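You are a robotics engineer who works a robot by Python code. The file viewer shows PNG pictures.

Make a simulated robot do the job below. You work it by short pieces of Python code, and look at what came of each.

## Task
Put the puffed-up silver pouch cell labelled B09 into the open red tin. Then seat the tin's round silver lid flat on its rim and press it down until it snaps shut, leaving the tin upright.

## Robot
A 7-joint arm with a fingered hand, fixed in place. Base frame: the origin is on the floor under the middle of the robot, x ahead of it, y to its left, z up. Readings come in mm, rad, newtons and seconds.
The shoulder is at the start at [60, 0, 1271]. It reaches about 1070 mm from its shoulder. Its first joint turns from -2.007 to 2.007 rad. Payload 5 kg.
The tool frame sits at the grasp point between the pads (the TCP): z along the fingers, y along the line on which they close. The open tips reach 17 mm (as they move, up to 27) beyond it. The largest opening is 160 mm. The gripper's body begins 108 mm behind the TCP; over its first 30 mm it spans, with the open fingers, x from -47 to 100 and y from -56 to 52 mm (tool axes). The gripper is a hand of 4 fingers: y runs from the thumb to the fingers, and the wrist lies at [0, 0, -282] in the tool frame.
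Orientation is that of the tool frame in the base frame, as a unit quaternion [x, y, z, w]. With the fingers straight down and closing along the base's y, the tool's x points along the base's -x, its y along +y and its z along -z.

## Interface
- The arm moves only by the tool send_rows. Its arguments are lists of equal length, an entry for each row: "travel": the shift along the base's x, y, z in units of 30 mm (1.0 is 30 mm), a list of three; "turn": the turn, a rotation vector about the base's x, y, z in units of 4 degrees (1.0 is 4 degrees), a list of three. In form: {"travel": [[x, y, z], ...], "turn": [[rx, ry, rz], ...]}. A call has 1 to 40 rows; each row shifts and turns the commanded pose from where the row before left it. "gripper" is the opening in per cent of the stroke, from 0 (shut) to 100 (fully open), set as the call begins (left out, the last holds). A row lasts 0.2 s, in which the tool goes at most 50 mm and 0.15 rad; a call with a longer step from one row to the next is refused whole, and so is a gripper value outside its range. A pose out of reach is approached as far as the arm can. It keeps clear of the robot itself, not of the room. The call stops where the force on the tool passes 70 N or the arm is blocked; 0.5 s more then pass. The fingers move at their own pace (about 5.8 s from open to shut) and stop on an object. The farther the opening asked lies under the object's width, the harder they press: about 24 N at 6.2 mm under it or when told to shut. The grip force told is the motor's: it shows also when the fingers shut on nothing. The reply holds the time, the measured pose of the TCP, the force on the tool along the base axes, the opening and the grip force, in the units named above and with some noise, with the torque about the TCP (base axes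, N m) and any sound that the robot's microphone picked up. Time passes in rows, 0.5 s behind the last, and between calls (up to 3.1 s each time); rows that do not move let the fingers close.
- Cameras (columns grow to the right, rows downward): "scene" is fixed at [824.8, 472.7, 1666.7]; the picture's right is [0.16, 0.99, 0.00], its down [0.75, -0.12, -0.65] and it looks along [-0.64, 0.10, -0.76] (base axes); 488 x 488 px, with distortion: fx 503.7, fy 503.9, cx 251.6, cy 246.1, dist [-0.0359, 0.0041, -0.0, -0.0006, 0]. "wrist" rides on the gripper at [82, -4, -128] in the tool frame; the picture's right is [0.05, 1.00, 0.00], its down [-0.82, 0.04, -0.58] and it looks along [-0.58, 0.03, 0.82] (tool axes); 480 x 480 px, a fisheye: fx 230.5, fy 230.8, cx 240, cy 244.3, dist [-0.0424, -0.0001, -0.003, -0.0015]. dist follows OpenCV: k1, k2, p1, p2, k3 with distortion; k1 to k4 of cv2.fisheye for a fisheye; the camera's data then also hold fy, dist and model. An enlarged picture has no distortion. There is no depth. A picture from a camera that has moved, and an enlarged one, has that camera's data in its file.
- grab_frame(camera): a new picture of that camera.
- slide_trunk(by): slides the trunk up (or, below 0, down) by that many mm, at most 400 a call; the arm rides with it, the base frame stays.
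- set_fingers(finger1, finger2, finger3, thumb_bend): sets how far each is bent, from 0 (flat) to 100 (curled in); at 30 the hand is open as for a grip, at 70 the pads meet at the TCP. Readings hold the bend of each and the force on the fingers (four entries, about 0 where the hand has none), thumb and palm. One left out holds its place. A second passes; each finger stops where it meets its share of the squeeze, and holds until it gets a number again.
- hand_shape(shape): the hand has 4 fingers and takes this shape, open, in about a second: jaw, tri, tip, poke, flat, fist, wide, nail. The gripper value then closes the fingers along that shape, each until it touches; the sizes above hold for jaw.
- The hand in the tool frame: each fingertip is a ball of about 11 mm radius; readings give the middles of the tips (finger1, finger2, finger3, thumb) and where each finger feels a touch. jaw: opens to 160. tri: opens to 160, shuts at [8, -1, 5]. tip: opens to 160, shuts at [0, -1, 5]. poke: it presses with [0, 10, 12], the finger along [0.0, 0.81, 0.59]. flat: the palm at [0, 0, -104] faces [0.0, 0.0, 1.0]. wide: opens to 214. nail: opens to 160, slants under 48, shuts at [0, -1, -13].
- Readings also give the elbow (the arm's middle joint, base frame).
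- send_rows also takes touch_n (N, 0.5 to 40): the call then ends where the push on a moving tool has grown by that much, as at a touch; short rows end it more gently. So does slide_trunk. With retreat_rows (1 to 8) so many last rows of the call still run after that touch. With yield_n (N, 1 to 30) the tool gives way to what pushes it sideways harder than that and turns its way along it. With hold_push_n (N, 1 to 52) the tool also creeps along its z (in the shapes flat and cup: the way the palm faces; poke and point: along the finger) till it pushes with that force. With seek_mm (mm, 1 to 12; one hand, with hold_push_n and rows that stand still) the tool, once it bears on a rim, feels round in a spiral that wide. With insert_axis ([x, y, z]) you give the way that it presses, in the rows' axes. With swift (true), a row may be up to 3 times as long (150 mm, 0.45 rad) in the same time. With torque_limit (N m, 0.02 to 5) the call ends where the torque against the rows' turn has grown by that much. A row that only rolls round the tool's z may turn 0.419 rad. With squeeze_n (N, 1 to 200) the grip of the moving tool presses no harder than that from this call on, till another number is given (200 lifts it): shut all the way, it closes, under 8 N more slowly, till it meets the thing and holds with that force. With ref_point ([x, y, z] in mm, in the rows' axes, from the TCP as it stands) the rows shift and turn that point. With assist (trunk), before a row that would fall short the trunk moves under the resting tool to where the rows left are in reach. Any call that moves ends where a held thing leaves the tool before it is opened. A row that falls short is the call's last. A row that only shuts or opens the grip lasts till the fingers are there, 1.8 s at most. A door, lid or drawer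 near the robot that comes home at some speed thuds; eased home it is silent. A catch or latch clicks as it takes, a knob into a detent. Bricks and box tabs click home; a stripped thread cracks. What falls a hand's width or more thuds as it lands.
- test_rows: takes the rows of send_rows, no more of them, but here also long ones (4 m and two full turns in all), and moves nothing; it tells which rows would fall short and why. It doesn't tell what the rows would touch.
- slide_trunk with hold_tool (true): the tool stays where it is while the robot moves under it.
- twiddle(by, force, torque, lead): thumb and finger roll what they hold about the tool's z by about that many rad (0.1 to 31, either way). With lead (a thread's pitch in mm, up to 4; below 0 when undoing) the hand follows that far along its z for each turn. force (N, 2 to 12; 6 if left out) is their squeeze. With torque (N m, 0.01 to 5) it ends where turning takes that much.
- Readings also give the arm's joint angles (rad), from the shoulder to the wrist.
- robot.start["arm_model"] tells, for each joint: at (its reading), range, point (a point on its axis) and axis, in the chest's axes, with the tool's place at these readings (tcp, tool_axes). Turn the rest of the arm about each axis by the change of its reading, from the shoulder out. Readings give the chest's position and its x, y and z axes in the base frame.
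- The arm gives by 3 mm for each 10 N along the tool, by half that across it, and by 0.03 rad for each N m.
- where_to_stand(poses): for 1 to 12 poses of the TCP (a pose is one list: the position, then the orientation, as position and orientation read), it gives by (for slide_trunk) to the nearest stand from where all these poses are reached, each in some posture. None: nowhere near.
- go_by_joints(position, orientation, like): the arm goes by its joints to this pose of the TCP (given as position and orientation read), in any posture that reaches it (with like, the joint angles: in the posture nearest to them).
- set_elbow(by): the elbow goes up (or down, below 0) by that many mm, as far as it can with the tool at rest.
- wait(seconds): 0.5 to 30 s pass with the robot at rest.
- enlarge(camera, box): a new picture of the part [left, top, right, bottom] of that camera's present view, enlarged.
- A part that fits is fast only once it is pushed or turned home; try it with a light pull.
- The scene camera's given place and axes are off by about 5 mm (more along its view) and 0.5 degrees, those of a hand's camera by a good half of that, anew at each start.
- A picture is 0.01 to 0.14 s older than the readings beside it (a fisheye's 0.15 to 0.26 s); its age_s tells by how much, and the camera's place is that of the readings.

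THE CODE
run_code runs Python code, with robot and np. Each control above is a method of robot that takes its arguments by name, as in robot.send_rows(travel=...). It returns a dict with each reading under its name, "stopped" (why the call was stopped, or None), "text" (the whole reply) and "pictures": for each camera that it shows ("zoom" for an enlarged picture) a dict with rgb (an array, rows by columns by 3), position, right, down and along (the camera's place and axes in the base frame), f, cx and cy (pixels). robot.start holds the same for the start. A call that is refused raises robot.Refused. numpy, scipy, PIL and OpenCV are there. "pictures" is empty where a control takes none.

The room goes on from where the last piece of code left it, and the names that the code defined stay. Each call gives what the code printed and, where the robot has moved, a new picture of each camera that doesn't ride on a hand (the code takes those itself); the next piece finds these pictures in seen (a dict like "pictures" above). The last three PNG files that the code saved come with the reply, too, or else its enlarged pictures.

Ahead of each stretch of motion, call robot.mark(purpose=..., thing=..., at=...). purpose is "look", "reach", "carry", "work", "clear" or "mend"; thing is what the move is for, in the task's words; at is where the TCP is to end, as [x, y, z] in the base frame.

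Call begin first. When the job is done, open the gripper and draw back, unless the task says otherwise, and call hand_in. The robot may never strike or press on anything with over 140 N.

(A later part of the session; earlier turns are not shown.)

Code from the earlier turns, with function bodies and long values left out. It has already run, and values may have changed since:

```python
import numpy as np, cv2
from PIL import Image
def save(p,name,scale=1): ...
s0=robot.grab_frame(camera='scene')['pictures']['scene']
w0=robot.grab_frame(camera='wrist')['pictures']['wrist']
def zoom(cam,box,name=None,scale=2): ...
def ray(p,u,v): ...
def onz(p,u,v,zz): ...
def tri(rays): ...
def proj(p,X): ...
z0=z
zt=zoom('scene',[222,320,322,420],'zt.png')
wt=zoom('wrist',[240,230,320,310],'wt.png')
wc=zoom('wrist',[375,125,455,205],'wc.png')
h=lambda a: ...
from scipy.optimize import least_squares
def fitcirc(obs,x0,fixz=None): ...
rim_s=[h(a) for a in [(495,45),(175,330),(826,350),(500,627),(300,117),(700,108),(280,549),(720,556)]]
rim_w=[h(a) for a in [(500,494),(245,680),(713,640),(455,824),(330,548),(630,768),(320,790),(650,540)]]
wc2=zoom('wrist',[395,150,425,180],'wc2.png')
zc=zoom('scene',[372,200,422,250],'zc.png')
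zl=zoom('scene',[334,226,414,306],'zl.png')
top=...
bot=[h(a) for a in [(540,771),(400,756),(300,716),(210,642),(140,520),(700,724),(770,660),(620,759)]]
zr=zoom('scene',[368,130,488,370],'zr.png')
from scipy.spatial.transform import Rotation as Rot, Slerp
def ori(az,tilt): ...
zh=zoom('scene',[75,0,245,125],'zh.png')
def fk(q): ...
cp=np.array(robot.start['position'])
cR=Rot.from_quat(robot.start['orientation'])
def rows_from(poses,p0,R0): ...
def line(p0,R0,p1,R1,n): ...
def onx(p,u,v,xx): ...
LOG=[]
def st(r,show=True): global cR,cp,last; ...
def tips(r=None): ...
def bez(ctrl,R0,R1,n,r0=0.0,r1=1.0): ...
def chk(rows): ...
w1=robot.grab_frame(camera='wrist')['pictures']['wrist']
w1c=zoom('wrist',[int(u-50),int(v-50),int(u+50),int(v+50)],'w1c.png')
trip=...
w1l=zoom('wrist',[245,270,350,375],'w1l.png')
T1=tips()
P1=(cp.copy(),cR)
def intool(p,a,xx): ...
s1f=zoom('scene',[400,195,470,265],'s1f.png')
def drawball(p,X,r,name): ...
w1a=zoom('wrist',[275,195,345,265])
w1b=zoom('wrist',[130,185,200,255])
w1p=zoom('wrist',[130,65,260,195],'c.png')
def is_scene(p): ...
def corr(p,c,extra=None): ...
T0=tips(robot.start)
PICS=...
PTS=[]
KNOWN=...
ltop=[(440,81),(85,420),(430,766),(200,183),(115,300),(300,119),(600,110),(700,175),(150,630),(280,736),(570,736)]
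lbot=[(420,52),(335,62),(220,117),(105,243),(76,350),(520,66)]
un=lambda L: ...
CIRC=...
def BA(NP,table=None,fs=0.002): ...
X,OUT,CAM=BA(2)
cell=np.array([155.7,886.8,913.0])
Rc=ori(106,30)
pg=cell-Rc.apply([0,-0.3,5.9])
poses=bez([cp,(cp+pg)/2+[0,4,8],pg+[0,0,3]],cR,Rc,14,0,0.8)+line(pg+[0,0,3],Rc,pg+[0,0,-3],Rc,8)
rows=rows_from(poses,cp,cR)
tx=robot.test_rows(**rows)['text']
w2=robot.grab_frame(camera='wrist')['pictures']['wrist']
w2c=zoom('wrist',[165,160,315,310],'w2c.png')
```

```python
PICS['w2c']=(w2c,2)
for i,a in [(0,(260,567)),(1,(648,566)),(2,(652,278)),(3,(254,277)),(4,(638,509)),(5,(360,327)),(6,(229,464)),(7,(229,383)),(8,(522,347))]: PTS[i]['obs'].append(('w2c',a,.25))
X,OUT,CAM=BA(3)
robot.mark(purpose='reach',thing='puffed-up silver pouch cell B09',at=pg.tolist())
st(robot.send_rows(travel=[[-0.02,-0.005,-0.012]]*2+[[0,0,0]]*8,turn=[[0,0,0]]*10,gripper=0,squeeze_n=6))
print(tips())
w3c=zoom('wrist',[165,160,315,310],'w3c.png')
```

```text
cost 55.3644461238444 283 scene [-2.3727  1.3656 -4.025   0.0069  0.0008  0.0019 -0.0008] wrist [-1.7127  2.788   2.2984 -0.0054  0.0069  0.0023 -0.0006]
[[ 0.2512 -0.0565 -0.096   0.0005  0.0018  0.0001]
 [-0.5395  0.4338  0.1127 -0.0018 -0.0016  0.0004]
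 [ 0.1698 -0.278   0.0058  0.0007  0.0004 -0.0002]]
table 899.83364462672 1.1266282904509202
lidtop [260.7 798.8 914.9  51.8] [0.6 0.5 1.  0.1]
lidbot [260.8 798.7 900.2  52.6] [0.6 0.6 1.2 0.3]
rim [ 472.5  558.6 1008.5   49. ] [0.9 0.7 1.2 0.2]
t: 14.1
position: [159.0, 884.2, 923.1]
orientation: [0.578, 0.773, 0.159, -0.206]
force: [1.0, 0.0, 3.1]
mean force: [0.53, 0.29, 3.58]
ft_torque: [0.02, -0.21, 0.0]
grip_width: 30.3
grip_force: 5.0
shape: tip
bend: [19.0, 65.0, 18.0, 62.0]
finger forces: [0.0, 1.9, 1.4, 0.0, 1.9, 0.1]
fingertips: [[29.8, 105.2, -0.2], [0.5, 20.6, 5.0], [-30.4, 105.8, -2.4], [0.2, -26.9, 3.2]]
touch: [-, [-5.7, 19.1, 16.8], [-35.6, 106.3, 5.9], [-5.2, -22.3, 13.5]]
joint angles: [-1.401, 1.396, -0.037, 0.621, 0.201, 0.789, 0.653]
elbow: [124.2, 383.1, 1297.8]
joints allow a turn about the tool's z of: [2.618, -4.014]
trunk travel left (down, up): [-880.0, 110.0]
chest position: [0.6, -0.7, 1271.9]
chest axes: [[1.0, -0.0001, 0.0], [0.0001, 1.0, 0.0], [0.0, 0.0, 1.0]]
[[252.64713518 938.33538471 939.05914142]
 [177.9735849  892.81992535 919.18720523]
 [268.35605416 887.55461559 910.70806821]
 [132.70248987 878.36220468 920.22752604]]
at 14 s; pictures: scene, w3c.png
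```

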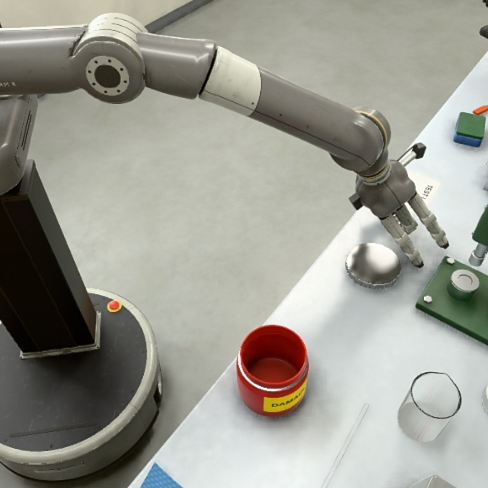

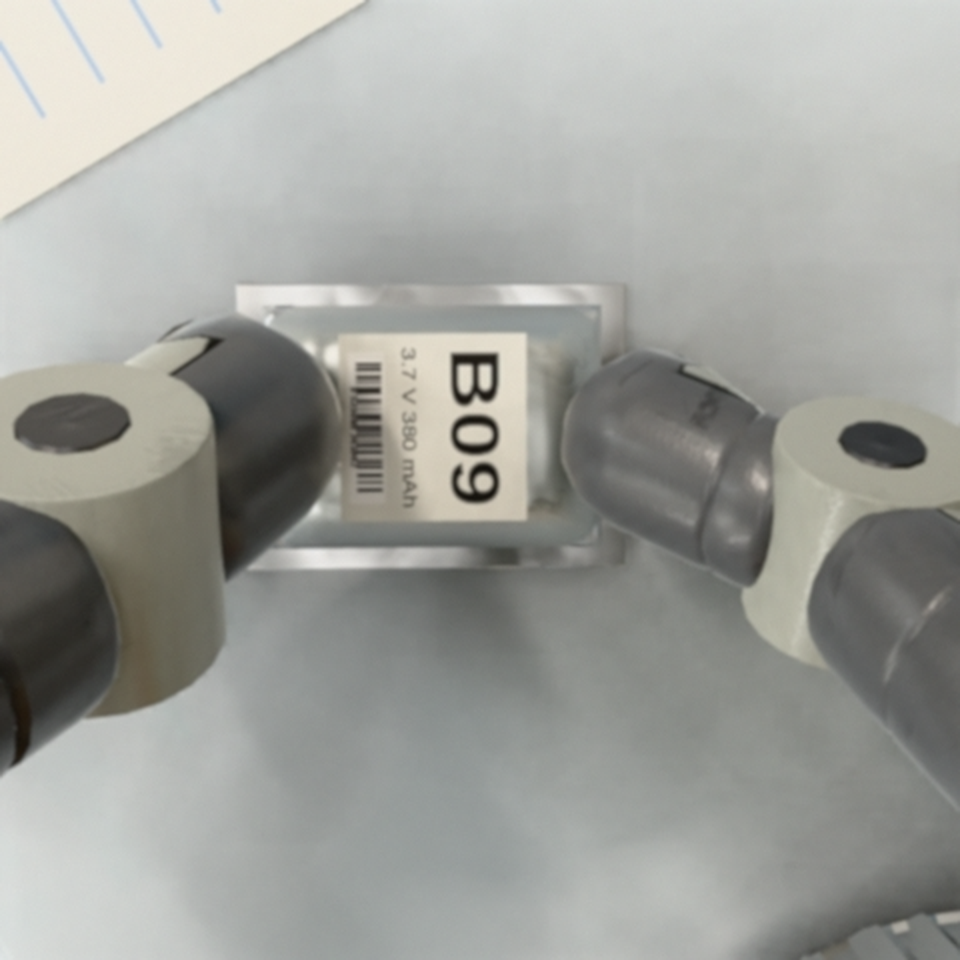

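```python
cw=corr(w3c,X[7:14])
cc=np.mean([onz(cw,*h(a),900.3) for a in [(236,284),(627,284),(625,568),(241,569)]],0);print(cc)
u=np.array([np.cos(np.radians(106)),np.sin(np.radians(106)),0])
Rc2=Rot.from_rotvec(-u*np.radians(3))*ori(106,29.5)
pg=np.array([cc[0],cc[1],912.3])-Rc2.apply([0,-0.5,5.9])
print(pg,pg+Rc2.apply([[30,124.8,-14.8],[0,37.7,6.2],[-30,124.6,-14.6],[0,-40.8,3.9],[-30,105.8,-1]]))
poses=[(cp,cR)]*3+line(cp,cR,pg+[0,0,2.5],Rc2,4)+line(pg+[0,0,2.5],Rc2,pg+[0,0,-2.5],Rc2,8)+[(pg+[0,0,-1.7],Rc2)]
rows=rows_from(poses,cp,cR);chk(rows);tx=robot.test_rows(**rows)['text'];print(tx)
assert 'every row is in reach' in tx
robot.mark(purpose='mend',thing='puffed-up silver pouch cell B09',at=pg.tolist())
st(robot.send_rows(**rows,gripper=34,touch_n=2.0,retreat_rows=1))
print(pg,tips())
w4c=zoom('wrist',[165,160,315,310],'w4c.png')
```

```text
[152.19312052 884.66990937 900.3       ]
[153.21556225 881.94070891 917.45422911] [[266.43711479 933.98781717 951.60182875]
 [188.83541035 895.33059729 914.03848466]
 [282.10727661 884.25778498 921.91260633]
 [113.6912524  872.60514044 911.92918677]
 [262.80988506 885.69119114 909.10807486]]
rows 16 max mm 1.7 max rad 0.012
every row is in reach
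fingertips at the last pose, as now bent (base frame): [[245.0, 934.0, 933.0], [172.0, 889.0, 909.0], [262.0, 884.0, 904.0], [126.0, 875.0, 909.0]]
t: 16.8
position: [156.3, 882.8, 919.9]
orientation: [0.58, 0.773, 0.161, -0.2]
force: [-0.9, 0.0, 2.2]
ft_torque: [-0.03, 0.08, 0.03]
grip_width: 53.7
grip_force: 0.0
shape: tip
bend: [1.0, 56.0, 2.0, 56.0]
finger forces: [0.0, 0.0, 0.0, 0.0, 2.4, 0.0]
fingertips: [[30.1, 125.1, -15.2], [-0.3, 37.8, 7.0], [-30.3, 123.6, -14.9], [0.0, -40.4, 3.7]]
touch: [-, -, -, [-7.6, -45.3, 18.5]]
joint angles: [-1.412, 1.396, -0.049, 0.623, 0.195, 0.787, 0.668]
elbow: [122.7, 382.3, 1297.7]
joints allow a turn about the tool's z of: [2.618, -4.014]
a touch in row 6; it went on from row 16
trunk travel left (down, up): [-880.0, 110.0]
chest position: [0.6, -0.5, 1271.9]
chest axes: [[1.0, 0.0, 0.0], [0.0, 1.0, -0.0002], [0.0, 0.0002, 1.0]]
[153.21556225 881.94070891 917.45422911] [[270.97319198 934.97820433 950.14159444]
 [191.85119168 896.32154863 914.3133648 ]
 [284.4186768  884.43237026 919.8953121 ]
 [117.01344702 873.45954793 916.00478372]]
at 17 s; pictures: scene, w4c.png
```

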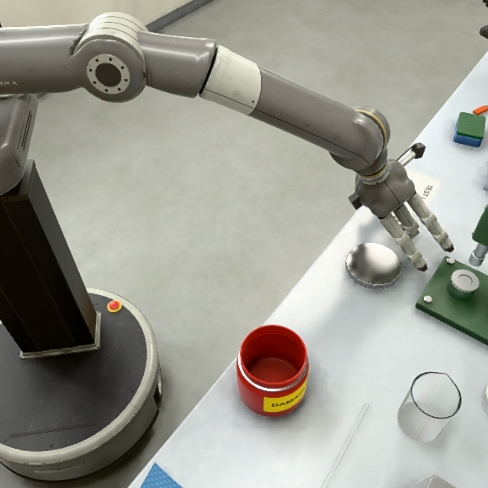

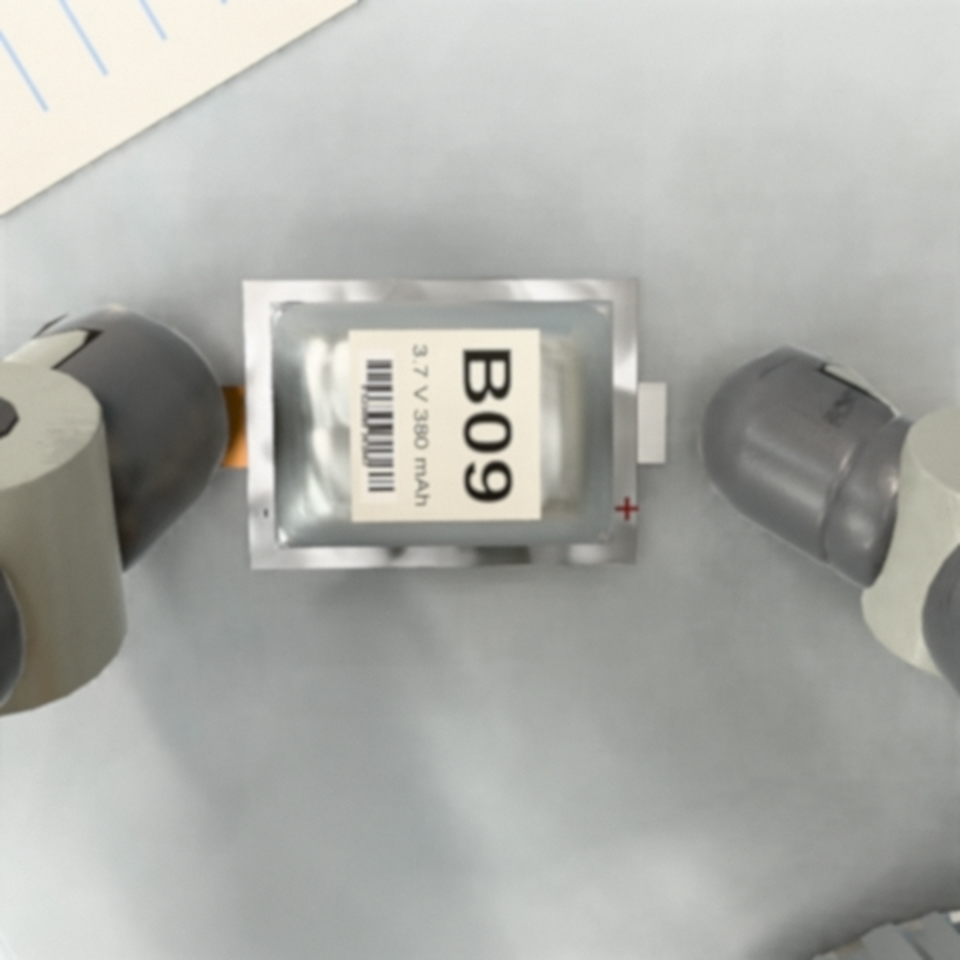

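```python
robot.mark(purpose='reach',thing='puffed-up silver pouch cell B09',at=cp.tolist())
st(robot.send_rows(travel=[[-0.03,-0.008,0.009]]*2+[[0,0,0]]*6,turn=[[0,0,0]]*8,gripper=18,squeeze_n=7))
print(tips())
def touches():
    return [None if t is None or len(np.atleast_1d(t))!=3 else (cp+cR.apply(t)).round(1) for t in last.get('touch',[])]
print(last.get('touch'))
print(touches())
w5c=zoom('wrist',[165,160,315,310],'w5c.png')
```

```text
t: 19.3
position: [155.3, 881.8, 921.1]
orientation: [0.579, 0.774, 0.163, -0.199]
force: [-0.3, -0.7, 3.7]
mean force: [0.49, 0.15, 2.65]
ft_torque: [0.01, -0.09, -0.01]
grip_width: 32.2
grip_force: 5.3
shape: tip
bend: [19.0, 65.0, 18.0, 62.0]
finger forces: [0.1, 2.8, 0.4, 0.0, 1.8, 0.0]
fingertips: [[29.6, 104.6, -1.5], [0.0, 23.0, 5.2], [-30.2, 106.1, -1.3], [-0.1, -25.7, 2.7]]
touch: [-, [-6.3, 19.9, 17.5], [-35.3, 105.4, 8.2], [-6.0, -23.0, 13.7]]
joint angles: [-1.417, 1.384, -0.051, 0.644, 0.195, 0.771, 0.675]
elbow: [121.4, 383.6, 1305.3]
joints allow a turn about the tool's z of: [2.618, -4.014]
trunk travel left (down, up): [-880.0, 110.0]
chest position: [0.6, -0.7, 1271.9]
chest axes: [[1.0, 0.0, 0.0], [0.0, 1.0, -0.0001], [0.0, 0.0001, 1.0]]
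[[248.54773016 934.62038847 939.38762922]
 [176.77600958 890.67400256 917.09087404]
 [264.9556483  885.43739789 909.5523538 ]
 [130.31317808 875.90771404 918.14539399]]
[None, [-6.3, 19.9, 17.5], [-35.3, 105.4, 8.2], [-6.0, -23.0, 13.7]]
[None, array([173.9, 890.5, 903.2]), array([264.4, 885.6, 898.8]), array([133.1, 877.1, 905.7])]
at 19 s; pictures: scene, w5c.png
```

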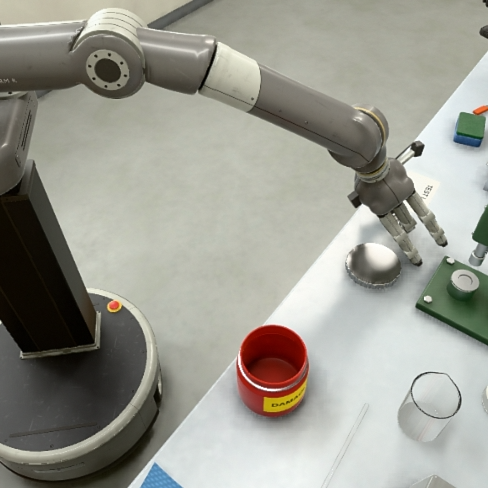

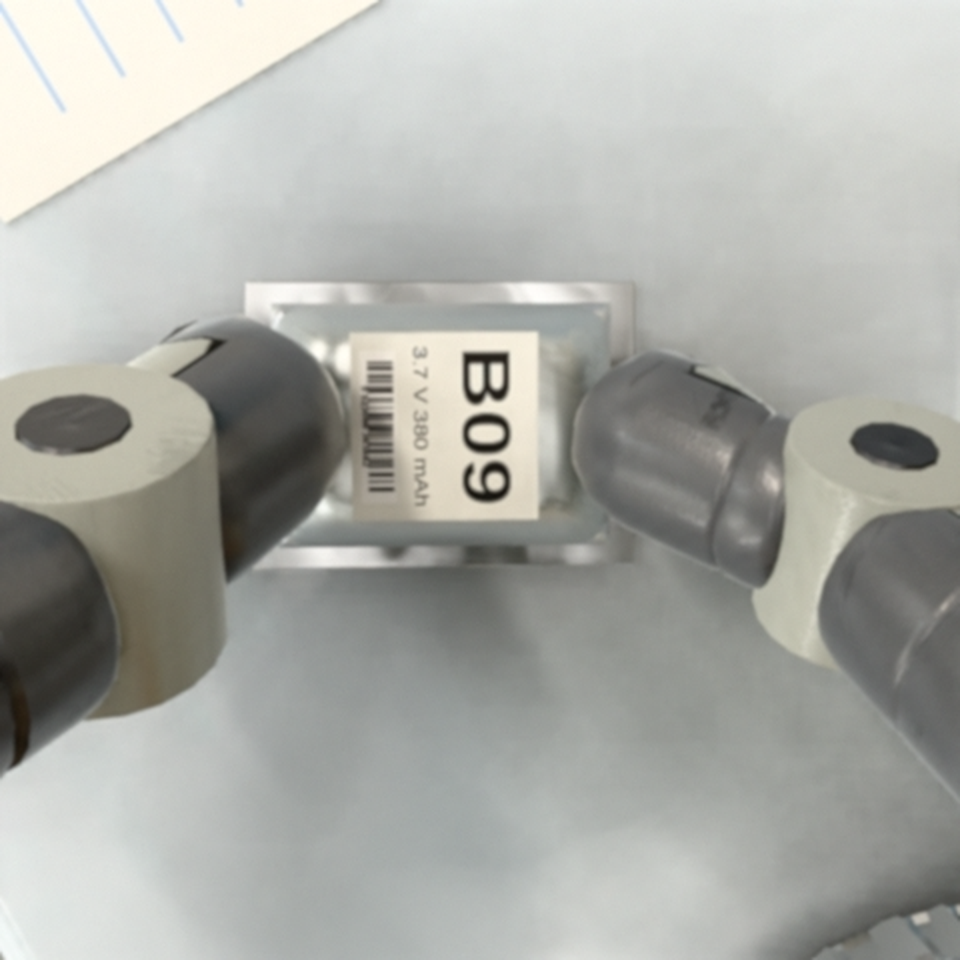

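```python
robot.mark(purpose='carry',thing='puffed-up silver pouch cell B09',at=[472.5,558.6,1000])
rows=dict(travel=[[0,0,d/30] for d in (1,2,3,5,7,8,8,6)],turn=[[0,0,0]]*8)
st(robot.send_rows(**rows,gripper=10,squeeze_n=7))
print(tips(),touches())
w6c=zoom('wrist',[165,160,315,310],'w6c.png')
s6=zoom('scene',[360,160,470,270],'s6.png')
```

```text
t: 20.5
position: [153.9, 882.6, 934.4]
orientation: [0.58, 0.774, 0.163, -0.198]
force: [-0.2, -0.3, 0.3]
ft_torque: [0.01, -0.02, -0.04]
grip_width: 23.1
grip_force: 2.3
shape: tip
bend: [8.0, 66.0, 8.0, 64.0]
finger forces: [0.0, 0.0, 0.0, 0.0, 0.1, 0.0]
fingertips: [[30.6, 117.6, -9.0], [0.2, 19.1, 5.9], [-29.9, 118.2, -9.7], [0.3, -23.0, 3.8]]
joint angles: [-1.417, 1.358, -0.051, 0.665, 0.194, 0.777, 0.675]
elbow: [121.4, 379.7, 1315.6]
joints allow a turn about the tool's z of: [2.618, -4.014]
trunk travel left (down, up): [-880.0, 110.0]
chest position: [0.6, -0.5, 1271.9]
chest axes: [[1.0, 0.0, 0.0], [0.0, 1.0, -0.0002], [0.0, 0.0002, 1.0]]
stopped in row 5: the held thing left the tool; the commanded pose is now the measured one
[[260.34943486 936.07048816 960.02312851]
 [171.51679762 890.8586071  929.80610727]
 [276.11685145 885.54720954 930.69930047]
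 [131.27211473 878.35475211 930.72757865]] []
at 21 s; pictures: scene, w6c.png, s6.png
```

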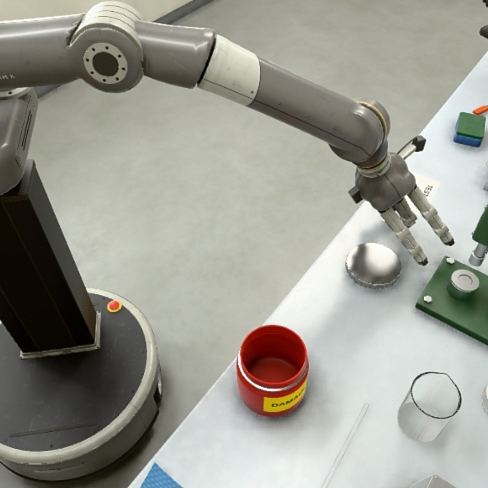

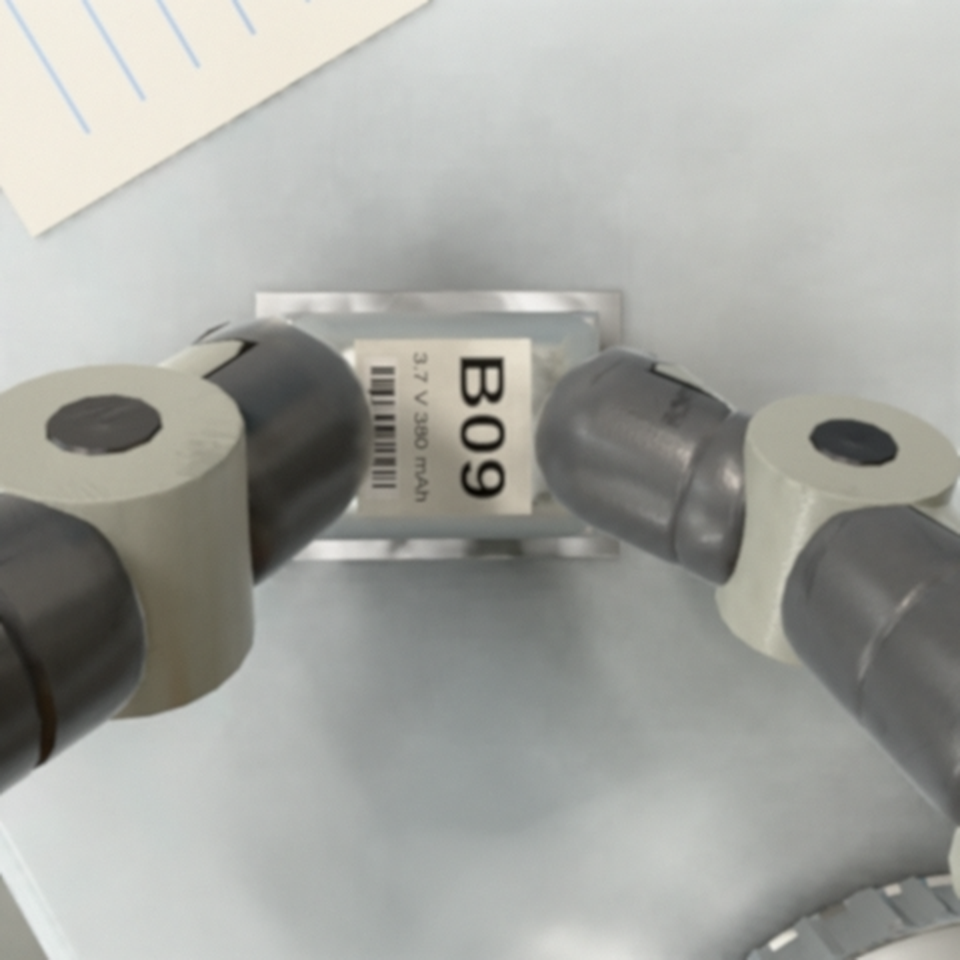

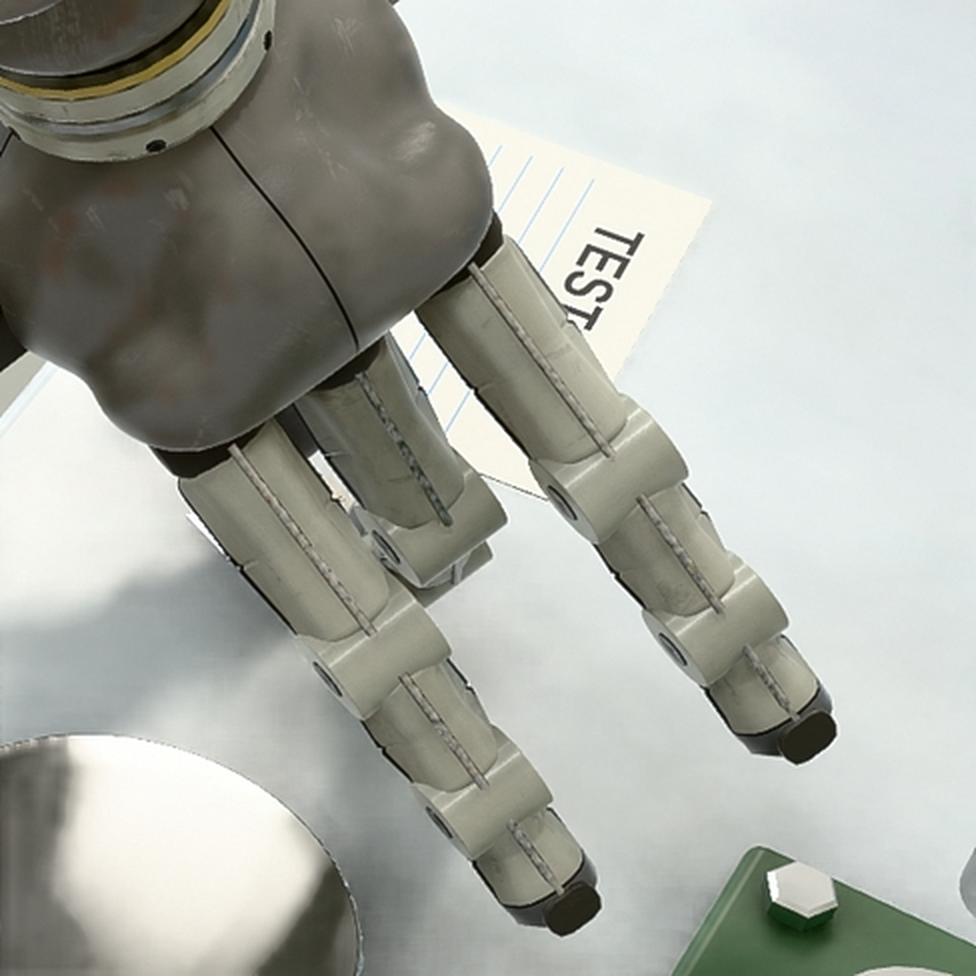

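```python
print('sealer',onz(CAM['w1'],*h((700,180)),900).round(),onz(CAM['w1'],*h((555,25)),900).round(),'stand',onz(CAM['w1'],*h((505,72)),900).round())
print('edge',[onz(CAM['w1'],*h(a),900).round() for a in [(215,200),(262,355),(400,645),(450,733)]])
Rflip=Rot.from_rotvec([0,0,np.pi])
Rf=ori(108,31)*Rflip
pre=np.array([152.2,884.7,913+38])-Rf.apply([0,-45,2])
n=26;tt=(np.arange(n)+0.5)/n;v=np.minimum(1,np.minimum(tt,1-tt)/0.13);s=np.cumsum(v)/v.sum()
sl=Slerp([0,1],Rot.concatenate([cR,ori(108,31)]))
poses=[]
for i,si in enumerate(s):
    si=min(si,1.0);p=cp+(pre-cp)*si;k=min(1,(i+1)/7);p[2]=cp[2]+(pre[2]-cp[2])*(3*k*k-2*k**3)
    poses.append((p,sl(si)*Rot.from_rotvec([0,0,-np.pi*si])))
rows=rows_from(poses,cp,cR);chk(rows);tx=robot.test_rows(**rows)['text'];print(tx)
ft=np.array(last['fingertips'])
for p,R in poses[::3]: print((p+R.apply(ft)).round().tolist())
```

```text
sealer [ 231. 1094.  900.] [  94. 1219.  900.] stand [  85. 1127.  900.]
edge [array([-57., 971., 900.]), array([ 32., 884., 900.]), array([157., 762., 900.]), array([203., 714., 900.])]
rows 26 max mm 4.4 max rad 0.139
every row is in reach
fingertips at the last pose, as now bent (base frame): [[5.0, 800.0, 948.0], [92.0, 866.0, 947.0], [-11.0, 849.0, 979.0], [132.0, 877.0, 950.0]]
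[[259.0, 938.0, 962.0], [171.0, 891.0, 931.0], [276.0, 888.0, 933.0], [131.0, 878.0, 932.0]]
[[232.0, 960.0, 988.0], [164.0, 894.0, 944.0], [265.0, 918.0, 961.0], [130.0, 871.0, 938.0]]
[[182.0, 978.0, 1013.0], [153.0, 897.0, 954.0], [233.0, 953.0, 992.0], [130.0, 864.0, 941.0]]
[[127.0, 978.0, 1021.0], [140.0, 897.0, 957.0], [186.0, 974.0, 1010.0], [133.0, 860.0, 939.0]]
[[74.0, 960.0, 1020.0], [126.0, 895.0, 957.0], [131.0, 978.0, 1021.0], [137.0, 859.0, 938.0]]
[[30.0, 926.0, 1008.0], [113.0, 889.0, 956.0], [77.0, 963.0, 1022.0], [140.0, 862.0, 939.0]]
[[4.0, 882.0, 989.0], [102.0, 882.0, 954.0], [31.0, 931.0, 1013.0], [140.0, 867.0, 942.0]]
[[-2.0, 836.0, 964.0], [94.0, 873.0, 951.0], [1.0, 889.0, 995.0], [136.0, 873.0, 946.0]]
[[6.0, 806.0, 946.0], [91.0, 867.0, 948.0], [-9.0, 855.0, 978.0], [131.0, 878.0, 949.0]]
at 21 s; pictures: scene
```

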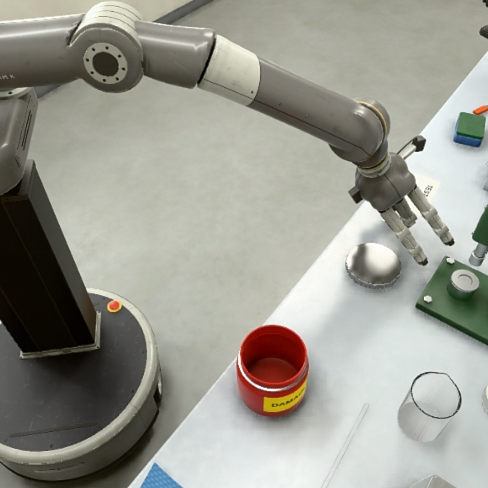

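```python
robot.mark(purpose='mend',thing='puffed-up silver pouch cell B09',at=(pre-[0,0,38]).tolist())
st(robot.send_rows(**rows,gripper=20))
st(robot.set_fingers(finger1=2,finger2=80,finger3=2,thumb_bend=30))
print(pre,Rf.as_quat(),tips())
w7=robot.grab_frame(camera='wrist')['pictures']['wrist'];save(w7,'w7.png',2)
s7=zoom('scene',[310,130,450,270],'s7.png')
```

```text
t: 26.3
position: [111.2, 869.3, 951.3]
orientation: [0.782, -0.564, -0.214, -0.156]
force: [0.5, 0.5, -0.1]
ft_torque: [0.02, 0.01, -0.02]
grip_width: 31.8
grip_force: 0.1
shape: tip
bend: [2.0, 62.0, 2.0, 62.0]
finger forces: [0.1, 0.1, 0.1, 0.0, 0.1, 0.0]
fingertips: [[30.3, 125.1, -15.1], [0.0, 27.1, 6.8], [-29.6, 124.4, -14.8], [0.0, -29.3, 4.0]]
joint angles: [-1.218, 1.297, 0.545, 0.867, -0.576, 0.675, -2.089]
elbow: [172.0, 363.7, 1345.6]
joints allow a turn about the tool's z of: [5.76, -1.047]
trunk travel left (down, up): [-880.0, 110.0]
chest position: [0.6, -0.4, 1271.9]
chest axes: [[1.0, 0.0, 0.0], [0.0, 1.0, -0.0003], [0.0, 0.0003, 1.0]]
t: 27.5
position: [111.3, 869.6, 950.9]
orientation: [0.782, -0.565, -0.214, -0.155]
force: [0.1, 0.0, 0.2]
mean force: [0.19, 0.05, 0.13]
ft_torque: [0.02, 0.0, -0.01]
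grip_width: 161.3
grip_force: 0.0
shape: fingers
bend: [2.0, 70.0, 2.0, 54.0]
finger forces: [0.1, 0.0, 0.0, 0.0, 0.0, 0.0]
fingertips: [[30.3, 125.1, -15.1], [0.1, 12.4, 2.7], [-30.5, 123.8, -13.9], [-0.9, -48.1, 5.2]]
joint angles: [-1.22, 1.299, 0.545, 0.864, -0.576, 0.677, -2.089]
elbow: [171.9, 364.0, 1342.9]
trunk travel left (down, up): [-880.0, 110.0]
chest position: [0.6, -0.3, 1271.9]
chest axes: [[1.0, 0.0, 0.0], [0.0, 1.0, -0.0004], [0.0, 0.0004, 1.0]]
[109.7207678  869.81457462 952.7143346 ] [ 0.77959341 -0.56640777 -0.21620039 -0.15707878] [[  3.122804   798.273679   948.37805651]
 [ 99.12321936 866.93276832 948.5184273 ]
 [-12.272978   848.92724147 978.32728865]
 [155.89646561 887.94994353 946.91316829]]
at 27 s; pictures: scene, w7.png, s7.png
```

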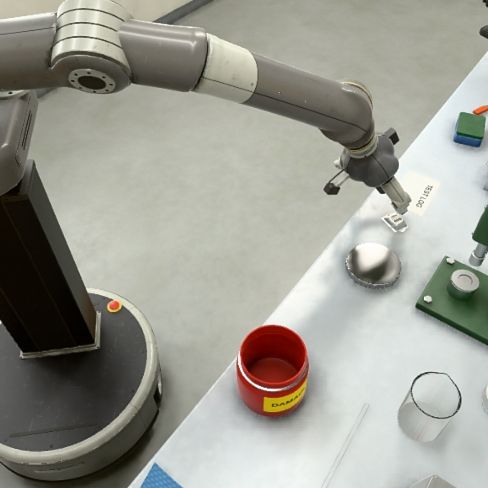

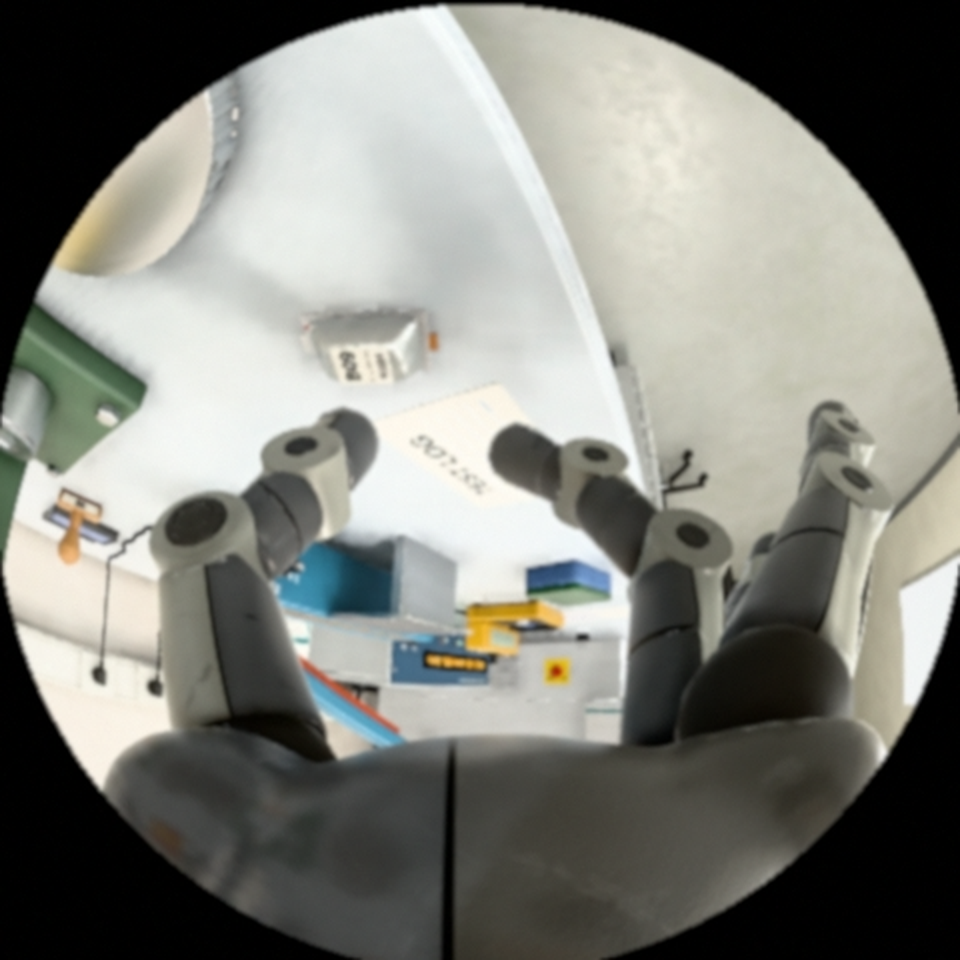

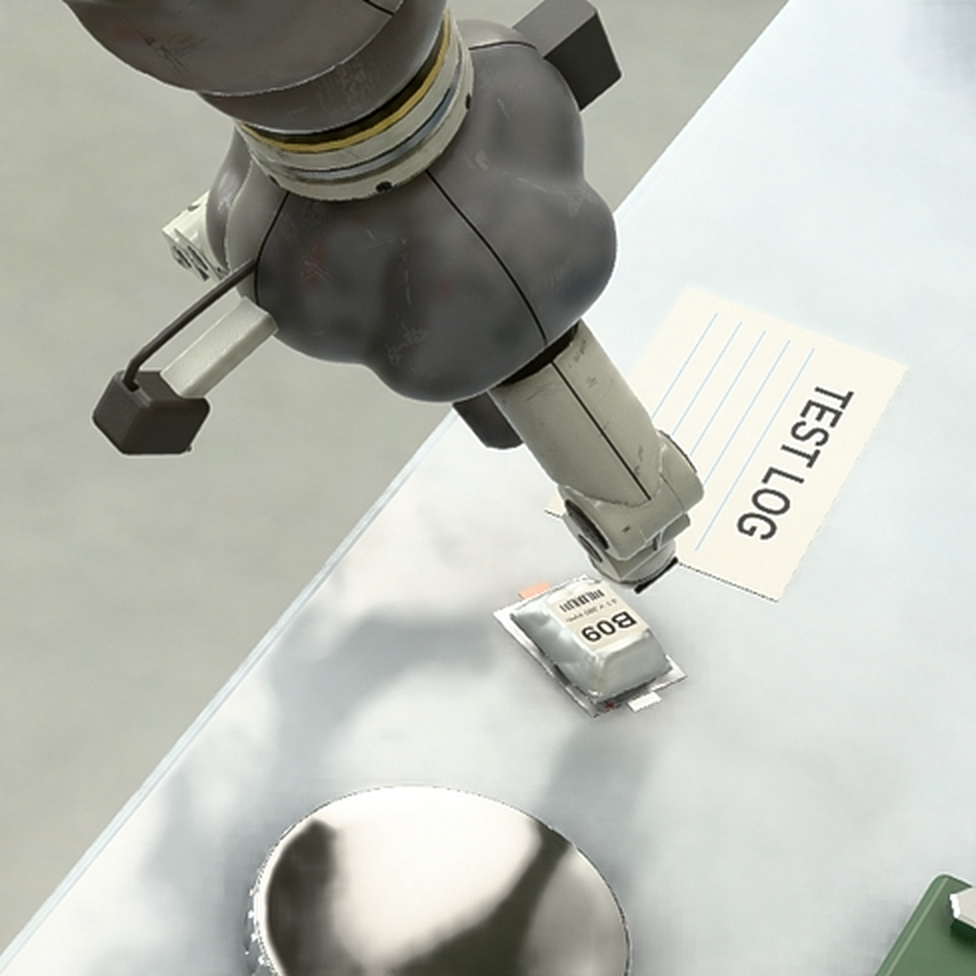

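```python
r=robot.grab_frame(camera='wrist');print(r['text'])
w7=r['pictures']['wrist']
if 'fingertips' not in r: st(robot.wait(seconds=0.5))
else: st(r,False)
print(tips())
w7z=zoom('wrist',[90,130,330,330],'w7z.png')
```

```text
taken
t: 28.0
position: [111.3, 869.6, 950.9]
orientation: [0.782, -0.565, -0.214, -0.155]
force: [0.3, 0.7, -0.2]
mean force: [0.43, -0.16, -0.02]
ft_torque: [0.01, 0.0, 0.04]
grip_width: 165.4
grip_force: 0.0
shape: fingers
bend: [2.0, 73.0, 2.0, 55.0]
finger forces: [0.0, 0.1, 0.1, 0.1, 0.0, 0.0]
fingertips: [[30.3, 125.1, -15.1], [0.2, 5.1, -1.1], [-30.5, 123.8, -13.9], [0.4, -51.7, 7.1]]
joint angles: [-1.22, 1.299, 0.545, 0.864, -0.576, 0.677, -2.089]
elbow: [171.9, 364.0, 1342.9]
trunk travel left (down, up): [-880.0, 110.0]
chest position: [0.6, -0.3, 1271.9]
chest axes: [[1.0, 0.0, 0.0], [0.0, 1.0, -0.0004], [0.0, 0.0004, 1.0]]
[[  3.122804   798.273679   948.37805651]
 [106.68723548 867.30342405 951.74151194]
 [-12.272978   848.92724147 978.32728865]
 [159.36303867 888.93757258 944.6180735 ]]
at 28 s; pictures: scene, w7z.png
```

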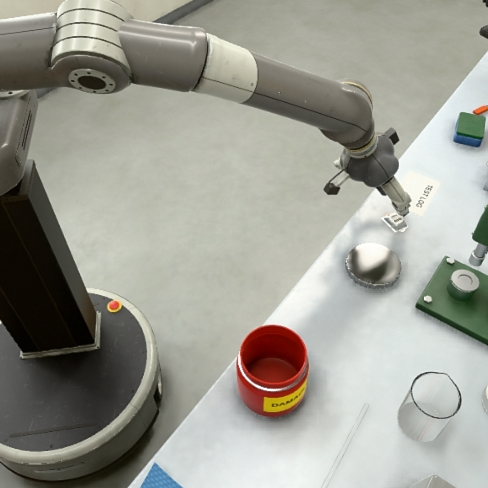

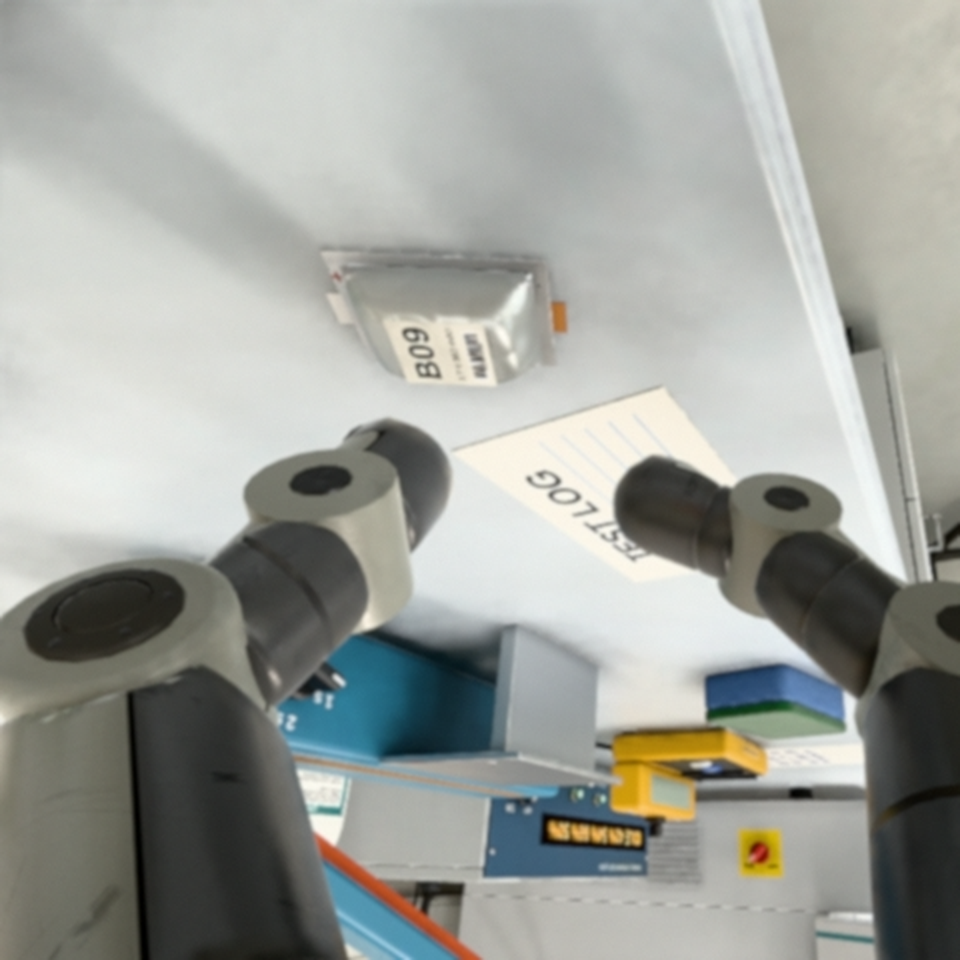

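```python
def orif(az,tilt,roll): return ori(az,tilt)*Rflip*Rot.from_rotvec([np.radians(roll),0,0])
Rf=orif(108,25,15)
print(Rf.apply([0,1,0]))
assert Rf.apply([0,1,0])[2]<0
pre=np.array([152.2,884.7,913+34])-Rf.apply([0,-48,-2])
poses=bez([cp,pre],cR,Rf,16)
rows=rows_from(poses,cp,cR);chk(rows);tx=robot.test_rows(**rows)['text'];print(tx)
assert 'every row is in reach' in tx
st(robot.send_rows(**rows))
print(pre,tips())
w8z=zoom('wrist',[90,130,330,330],'w8z.png')
```

```text
[-0.95245084 -0.19445936 -0.23456972]
rows 16 max mm 1.6 max rad 0.029
every row is in reach
fingertips at the last pose, as now bent (base frame): [[-6.0, 819.0, 907.0], [102.0, 875.0, 935.0], [-21.0, 871.0, 932.0], [157.0, 889.0, 942.0]]
t: 31.7
position: [108.0, 874.7, 935.8]
orientation: [0.765, -0.592, -0.102, -0.23]
force: [0.3, 0.2, 0.2]
ft_torque: [0.04, -0.01, 0.0]
grip_width: 178.2
grip_force: 0.0
shape: fingers
bend: [2.0, 80.0, 2.0, 54.0]
finger forces: [0.0, 0.0, 0.0, 0.1, 0.0, 0.0]
fingertips: [[30.3, 125.1, -15.1], [0.1, -8.3, -10.8], [-30.5, 123.8, -13.9], [-0.8, -64.8, 9.1]]
joint angles: [-1.461, 1.288, 0.225, 0.817, -0.703, 0.682, -1.726]
elbow: [93.3, 382.8, 1341.1]
joints allow a turn about the tool's z of: [5.236, -1.396]
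trunk travel left (down, up): [-880.0, 110.0]
chest position: [0.6, -0.3, 1271.9]
chest axes: [[1.0, 0.0, 0.0], [0.0, 1.0, -0.0004], [0.0, 0.0004, 1.0]]
[106.72237015 876.30238627 933.98980144] [[ -4.64834378 817.42983865 907.04953458]
 [114.6860946  871.10147739 947.10870346]
 [-20.14317668 870.51791644 932.37415007]
 [170.63289573 892.16470976 943.18879462]]
at 32 s; pictures: scene, w8z.png
```

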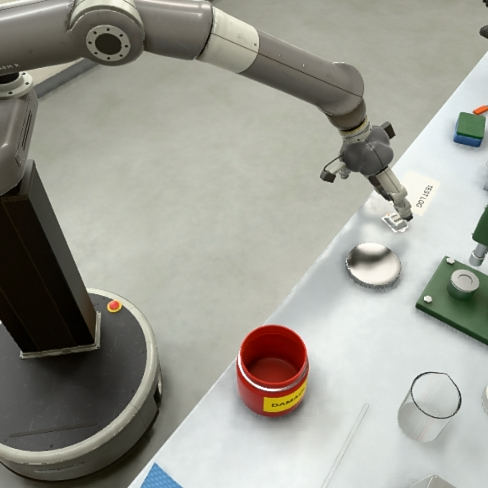

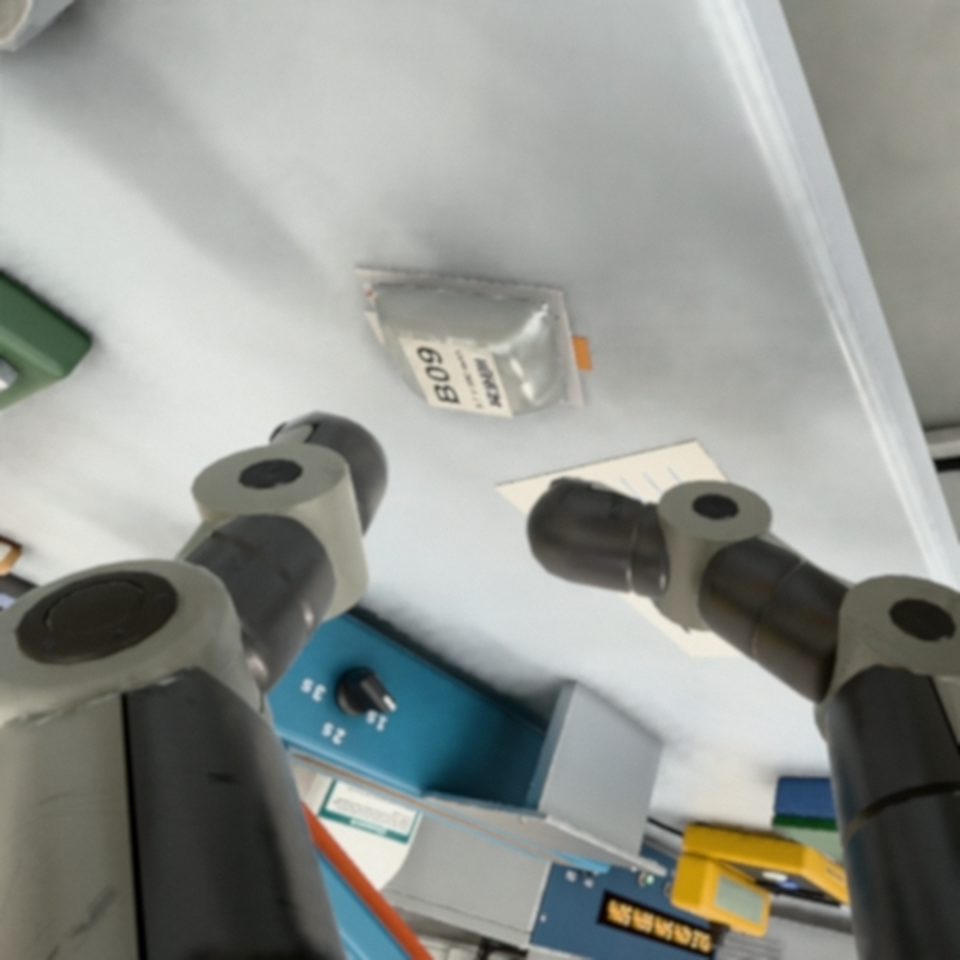

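```python
def intool2(p,a,xx,pose):
    o,d=ray(corr(p,X[7:14]),*h(a));o=pose[1].inv().apply(o-pose[0]);d=pose[1].inv().apply(d);return (o+d*(xx-o[0])/d[0]).round(1)
P0=(np.array(robot.start['position']),Rot.from_quat(robot.start['orientation']))
for xx in (11,12,13,14): print(xx,'start thumb',intool2(w0,(203,447),xx,P0),intool2(w0,(190,523),xx+2,P0),'f1',intool2(w0,(771,389),30+xx-2,P0),intool2(w0,(812,454),30+xx-1,P0))
print('w1',intool2(w1,(293,448),14,P1),intool2(w1,(186,524),16,P1),intool2(w1,(670,462),12,P1),intool2(w1,(745,549),13,P1))
Pn=(cp,cR)
print('w8',intool2(w8z,(270,473),14,Pn),intool2(w8z,(97,614),16,Pn),intool2(w8z,(716,507),12,Pn),intool2(w8z,(922,620),13,Pn),'balls',intool2(w8z,(325,471),0,Pn),intool2(w8z,(578,529),0,Pn))
P7=(np.array(LOG[-2]['position']),Rot.from_quat(LOG[-2]['orientation']))
print('w7',intool2(w7z,(320,479),14,P7),intool2(w7z,(103,612),16,P7),intool2(w7z,(786,499),12,P7),'balls',intool2(w7z,(392,477),0,P7),intool2(w7z,(665,504),0,P7))
u,v=proj(corr(robot.grab_frame(camera='wrist')['pictures']['wrist'],X[7:14]),[152,885,905])[0]
w8c=zoom('wrist',[int(u-45),int(v-45),int(u+45),int(v+45)],'w8c.png')
```

```text
11 start thumb [ 11.  -88.5 -18.8] [ 13.  -70.7 -56.8] f1 [ 39.   87.1 -14.5] [ 40.   71.5 -56.7]
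12 start thumb [ 12.  -87.2 -20.4] [ 14.  -69.7 -57.9] f1 [ 40.   84.6 -17.4] [ 41.   69.4 -58.6]
13 start thumb [ 13.  -86.  -22.1] [ 15.  -68.7 -59. ] f1 [ 41.   82.2 -20.4] [ 42.   67.3 -60.5]
14 start thumb [ 14.  -84.7 -23.7] [ 16.  -67.7 -60.1] f1 [ 42.   79.7 -23.4] [ 43.   65.2 -62.4]
w1 [ 14.  -51.6 -20.2] [ 16.  -67.2 -58.3] [ 12.   60.4 -15.1] [ 13.   67.5 -55.8]
w8 [ 14.  -63.9 -18.9] [ 16.  -68.6 -59. ] [ 12.   14.2 -20.7] [ 13.   40.7 -50.8] balls [  0.  -66.    6.8] [  0.  -10.7 -11.6]
w7 [ 14.  -57.2 -18.8] [ 16.  -70.9 -58.3] [ 12.   27.6 -15.7] balls [  0.  -53.4   6.8] [0.  6.4 0.2]
at 32 s; pictures: w8c.png
```

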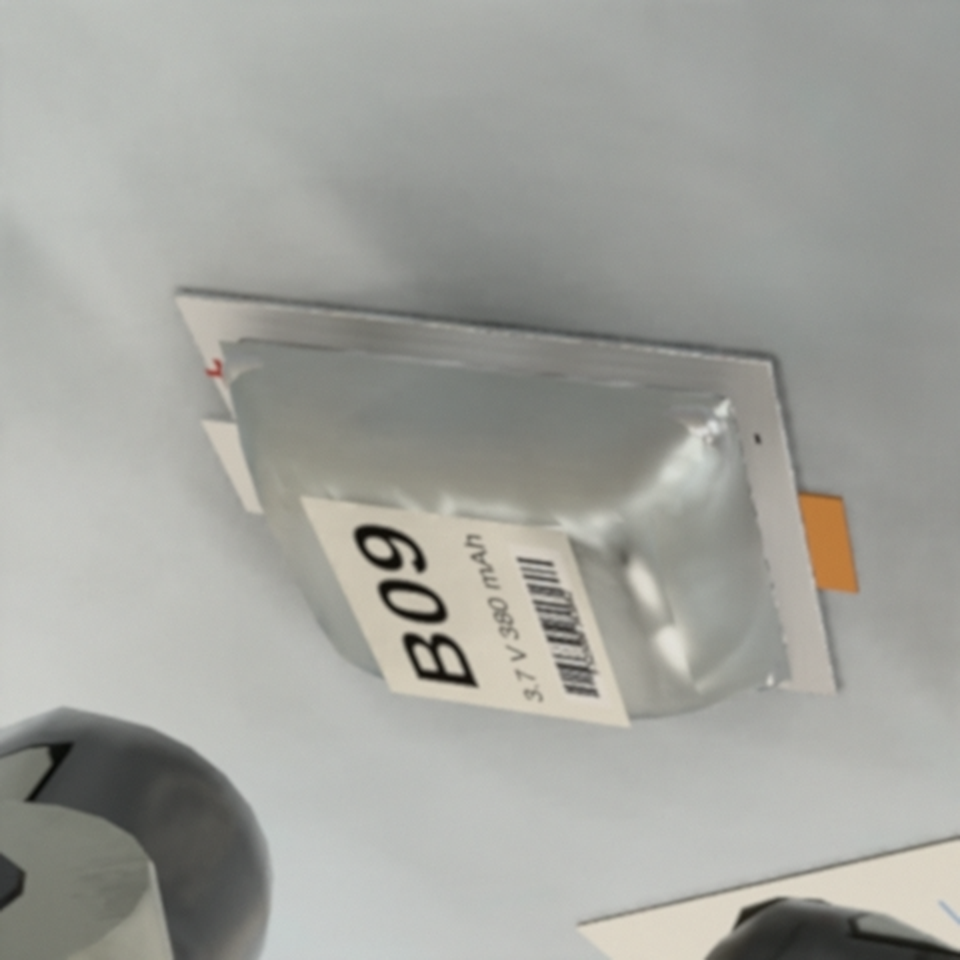

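```python
st(robot.set_fingers(finger2=78,thumb_bend=30))
print(tips())
w9z=zoom('wrist',[90,130,330,330],'w9z.png')
```

```text
t: 33.0
position: [108.0, 874.7, 935.8]
orientation: [0.765, -0.592, -0.102, -0.23]
force: [0.8, -0.4, -0.4]
mean force: [-0.19, 0.16, -0.3]
ft_torque: [0.0, 0.02, 0.0]
grip_width: 183.6
grip_force: 0.1
shape: fingers
bend: [2.0, 78.0, 2.0, 54.0]
finger forces: [0.0, 0.0, 0.1, 0.0, 0.1, 0.0]
fingertips: [[30.3, 125.1, -15.1], [0.2, -5.9, -7.0], [-30.5, 123.8, -13.9], [-0.8, -71.5, 8.6]]
joint angles: [-1.461, 1.288, 0.225, 0.817, -0.703, 0.682, -1.726]
elbow: [93.3, 382.8, 1341.1]
trunk travel left (down, up): [-880.0, 110.0]
chest position: [0.6, -0.3, 1271.9]
chest axes: [[1.0, 0.0, 0.0], [0.0, 1.0, -0.0004], [0.0, 0.0004, 1.0]]
[[ -4.64834378 817.42983865 907.04953458]
 [112.86734482 872.35155462 943.19214169]
 [-20.14317668 870.51791644 932.37415007]
 [176.96409725 893.21761153 945.1755722 ]]
at 33 s; pictures: scene, w9z.png
```

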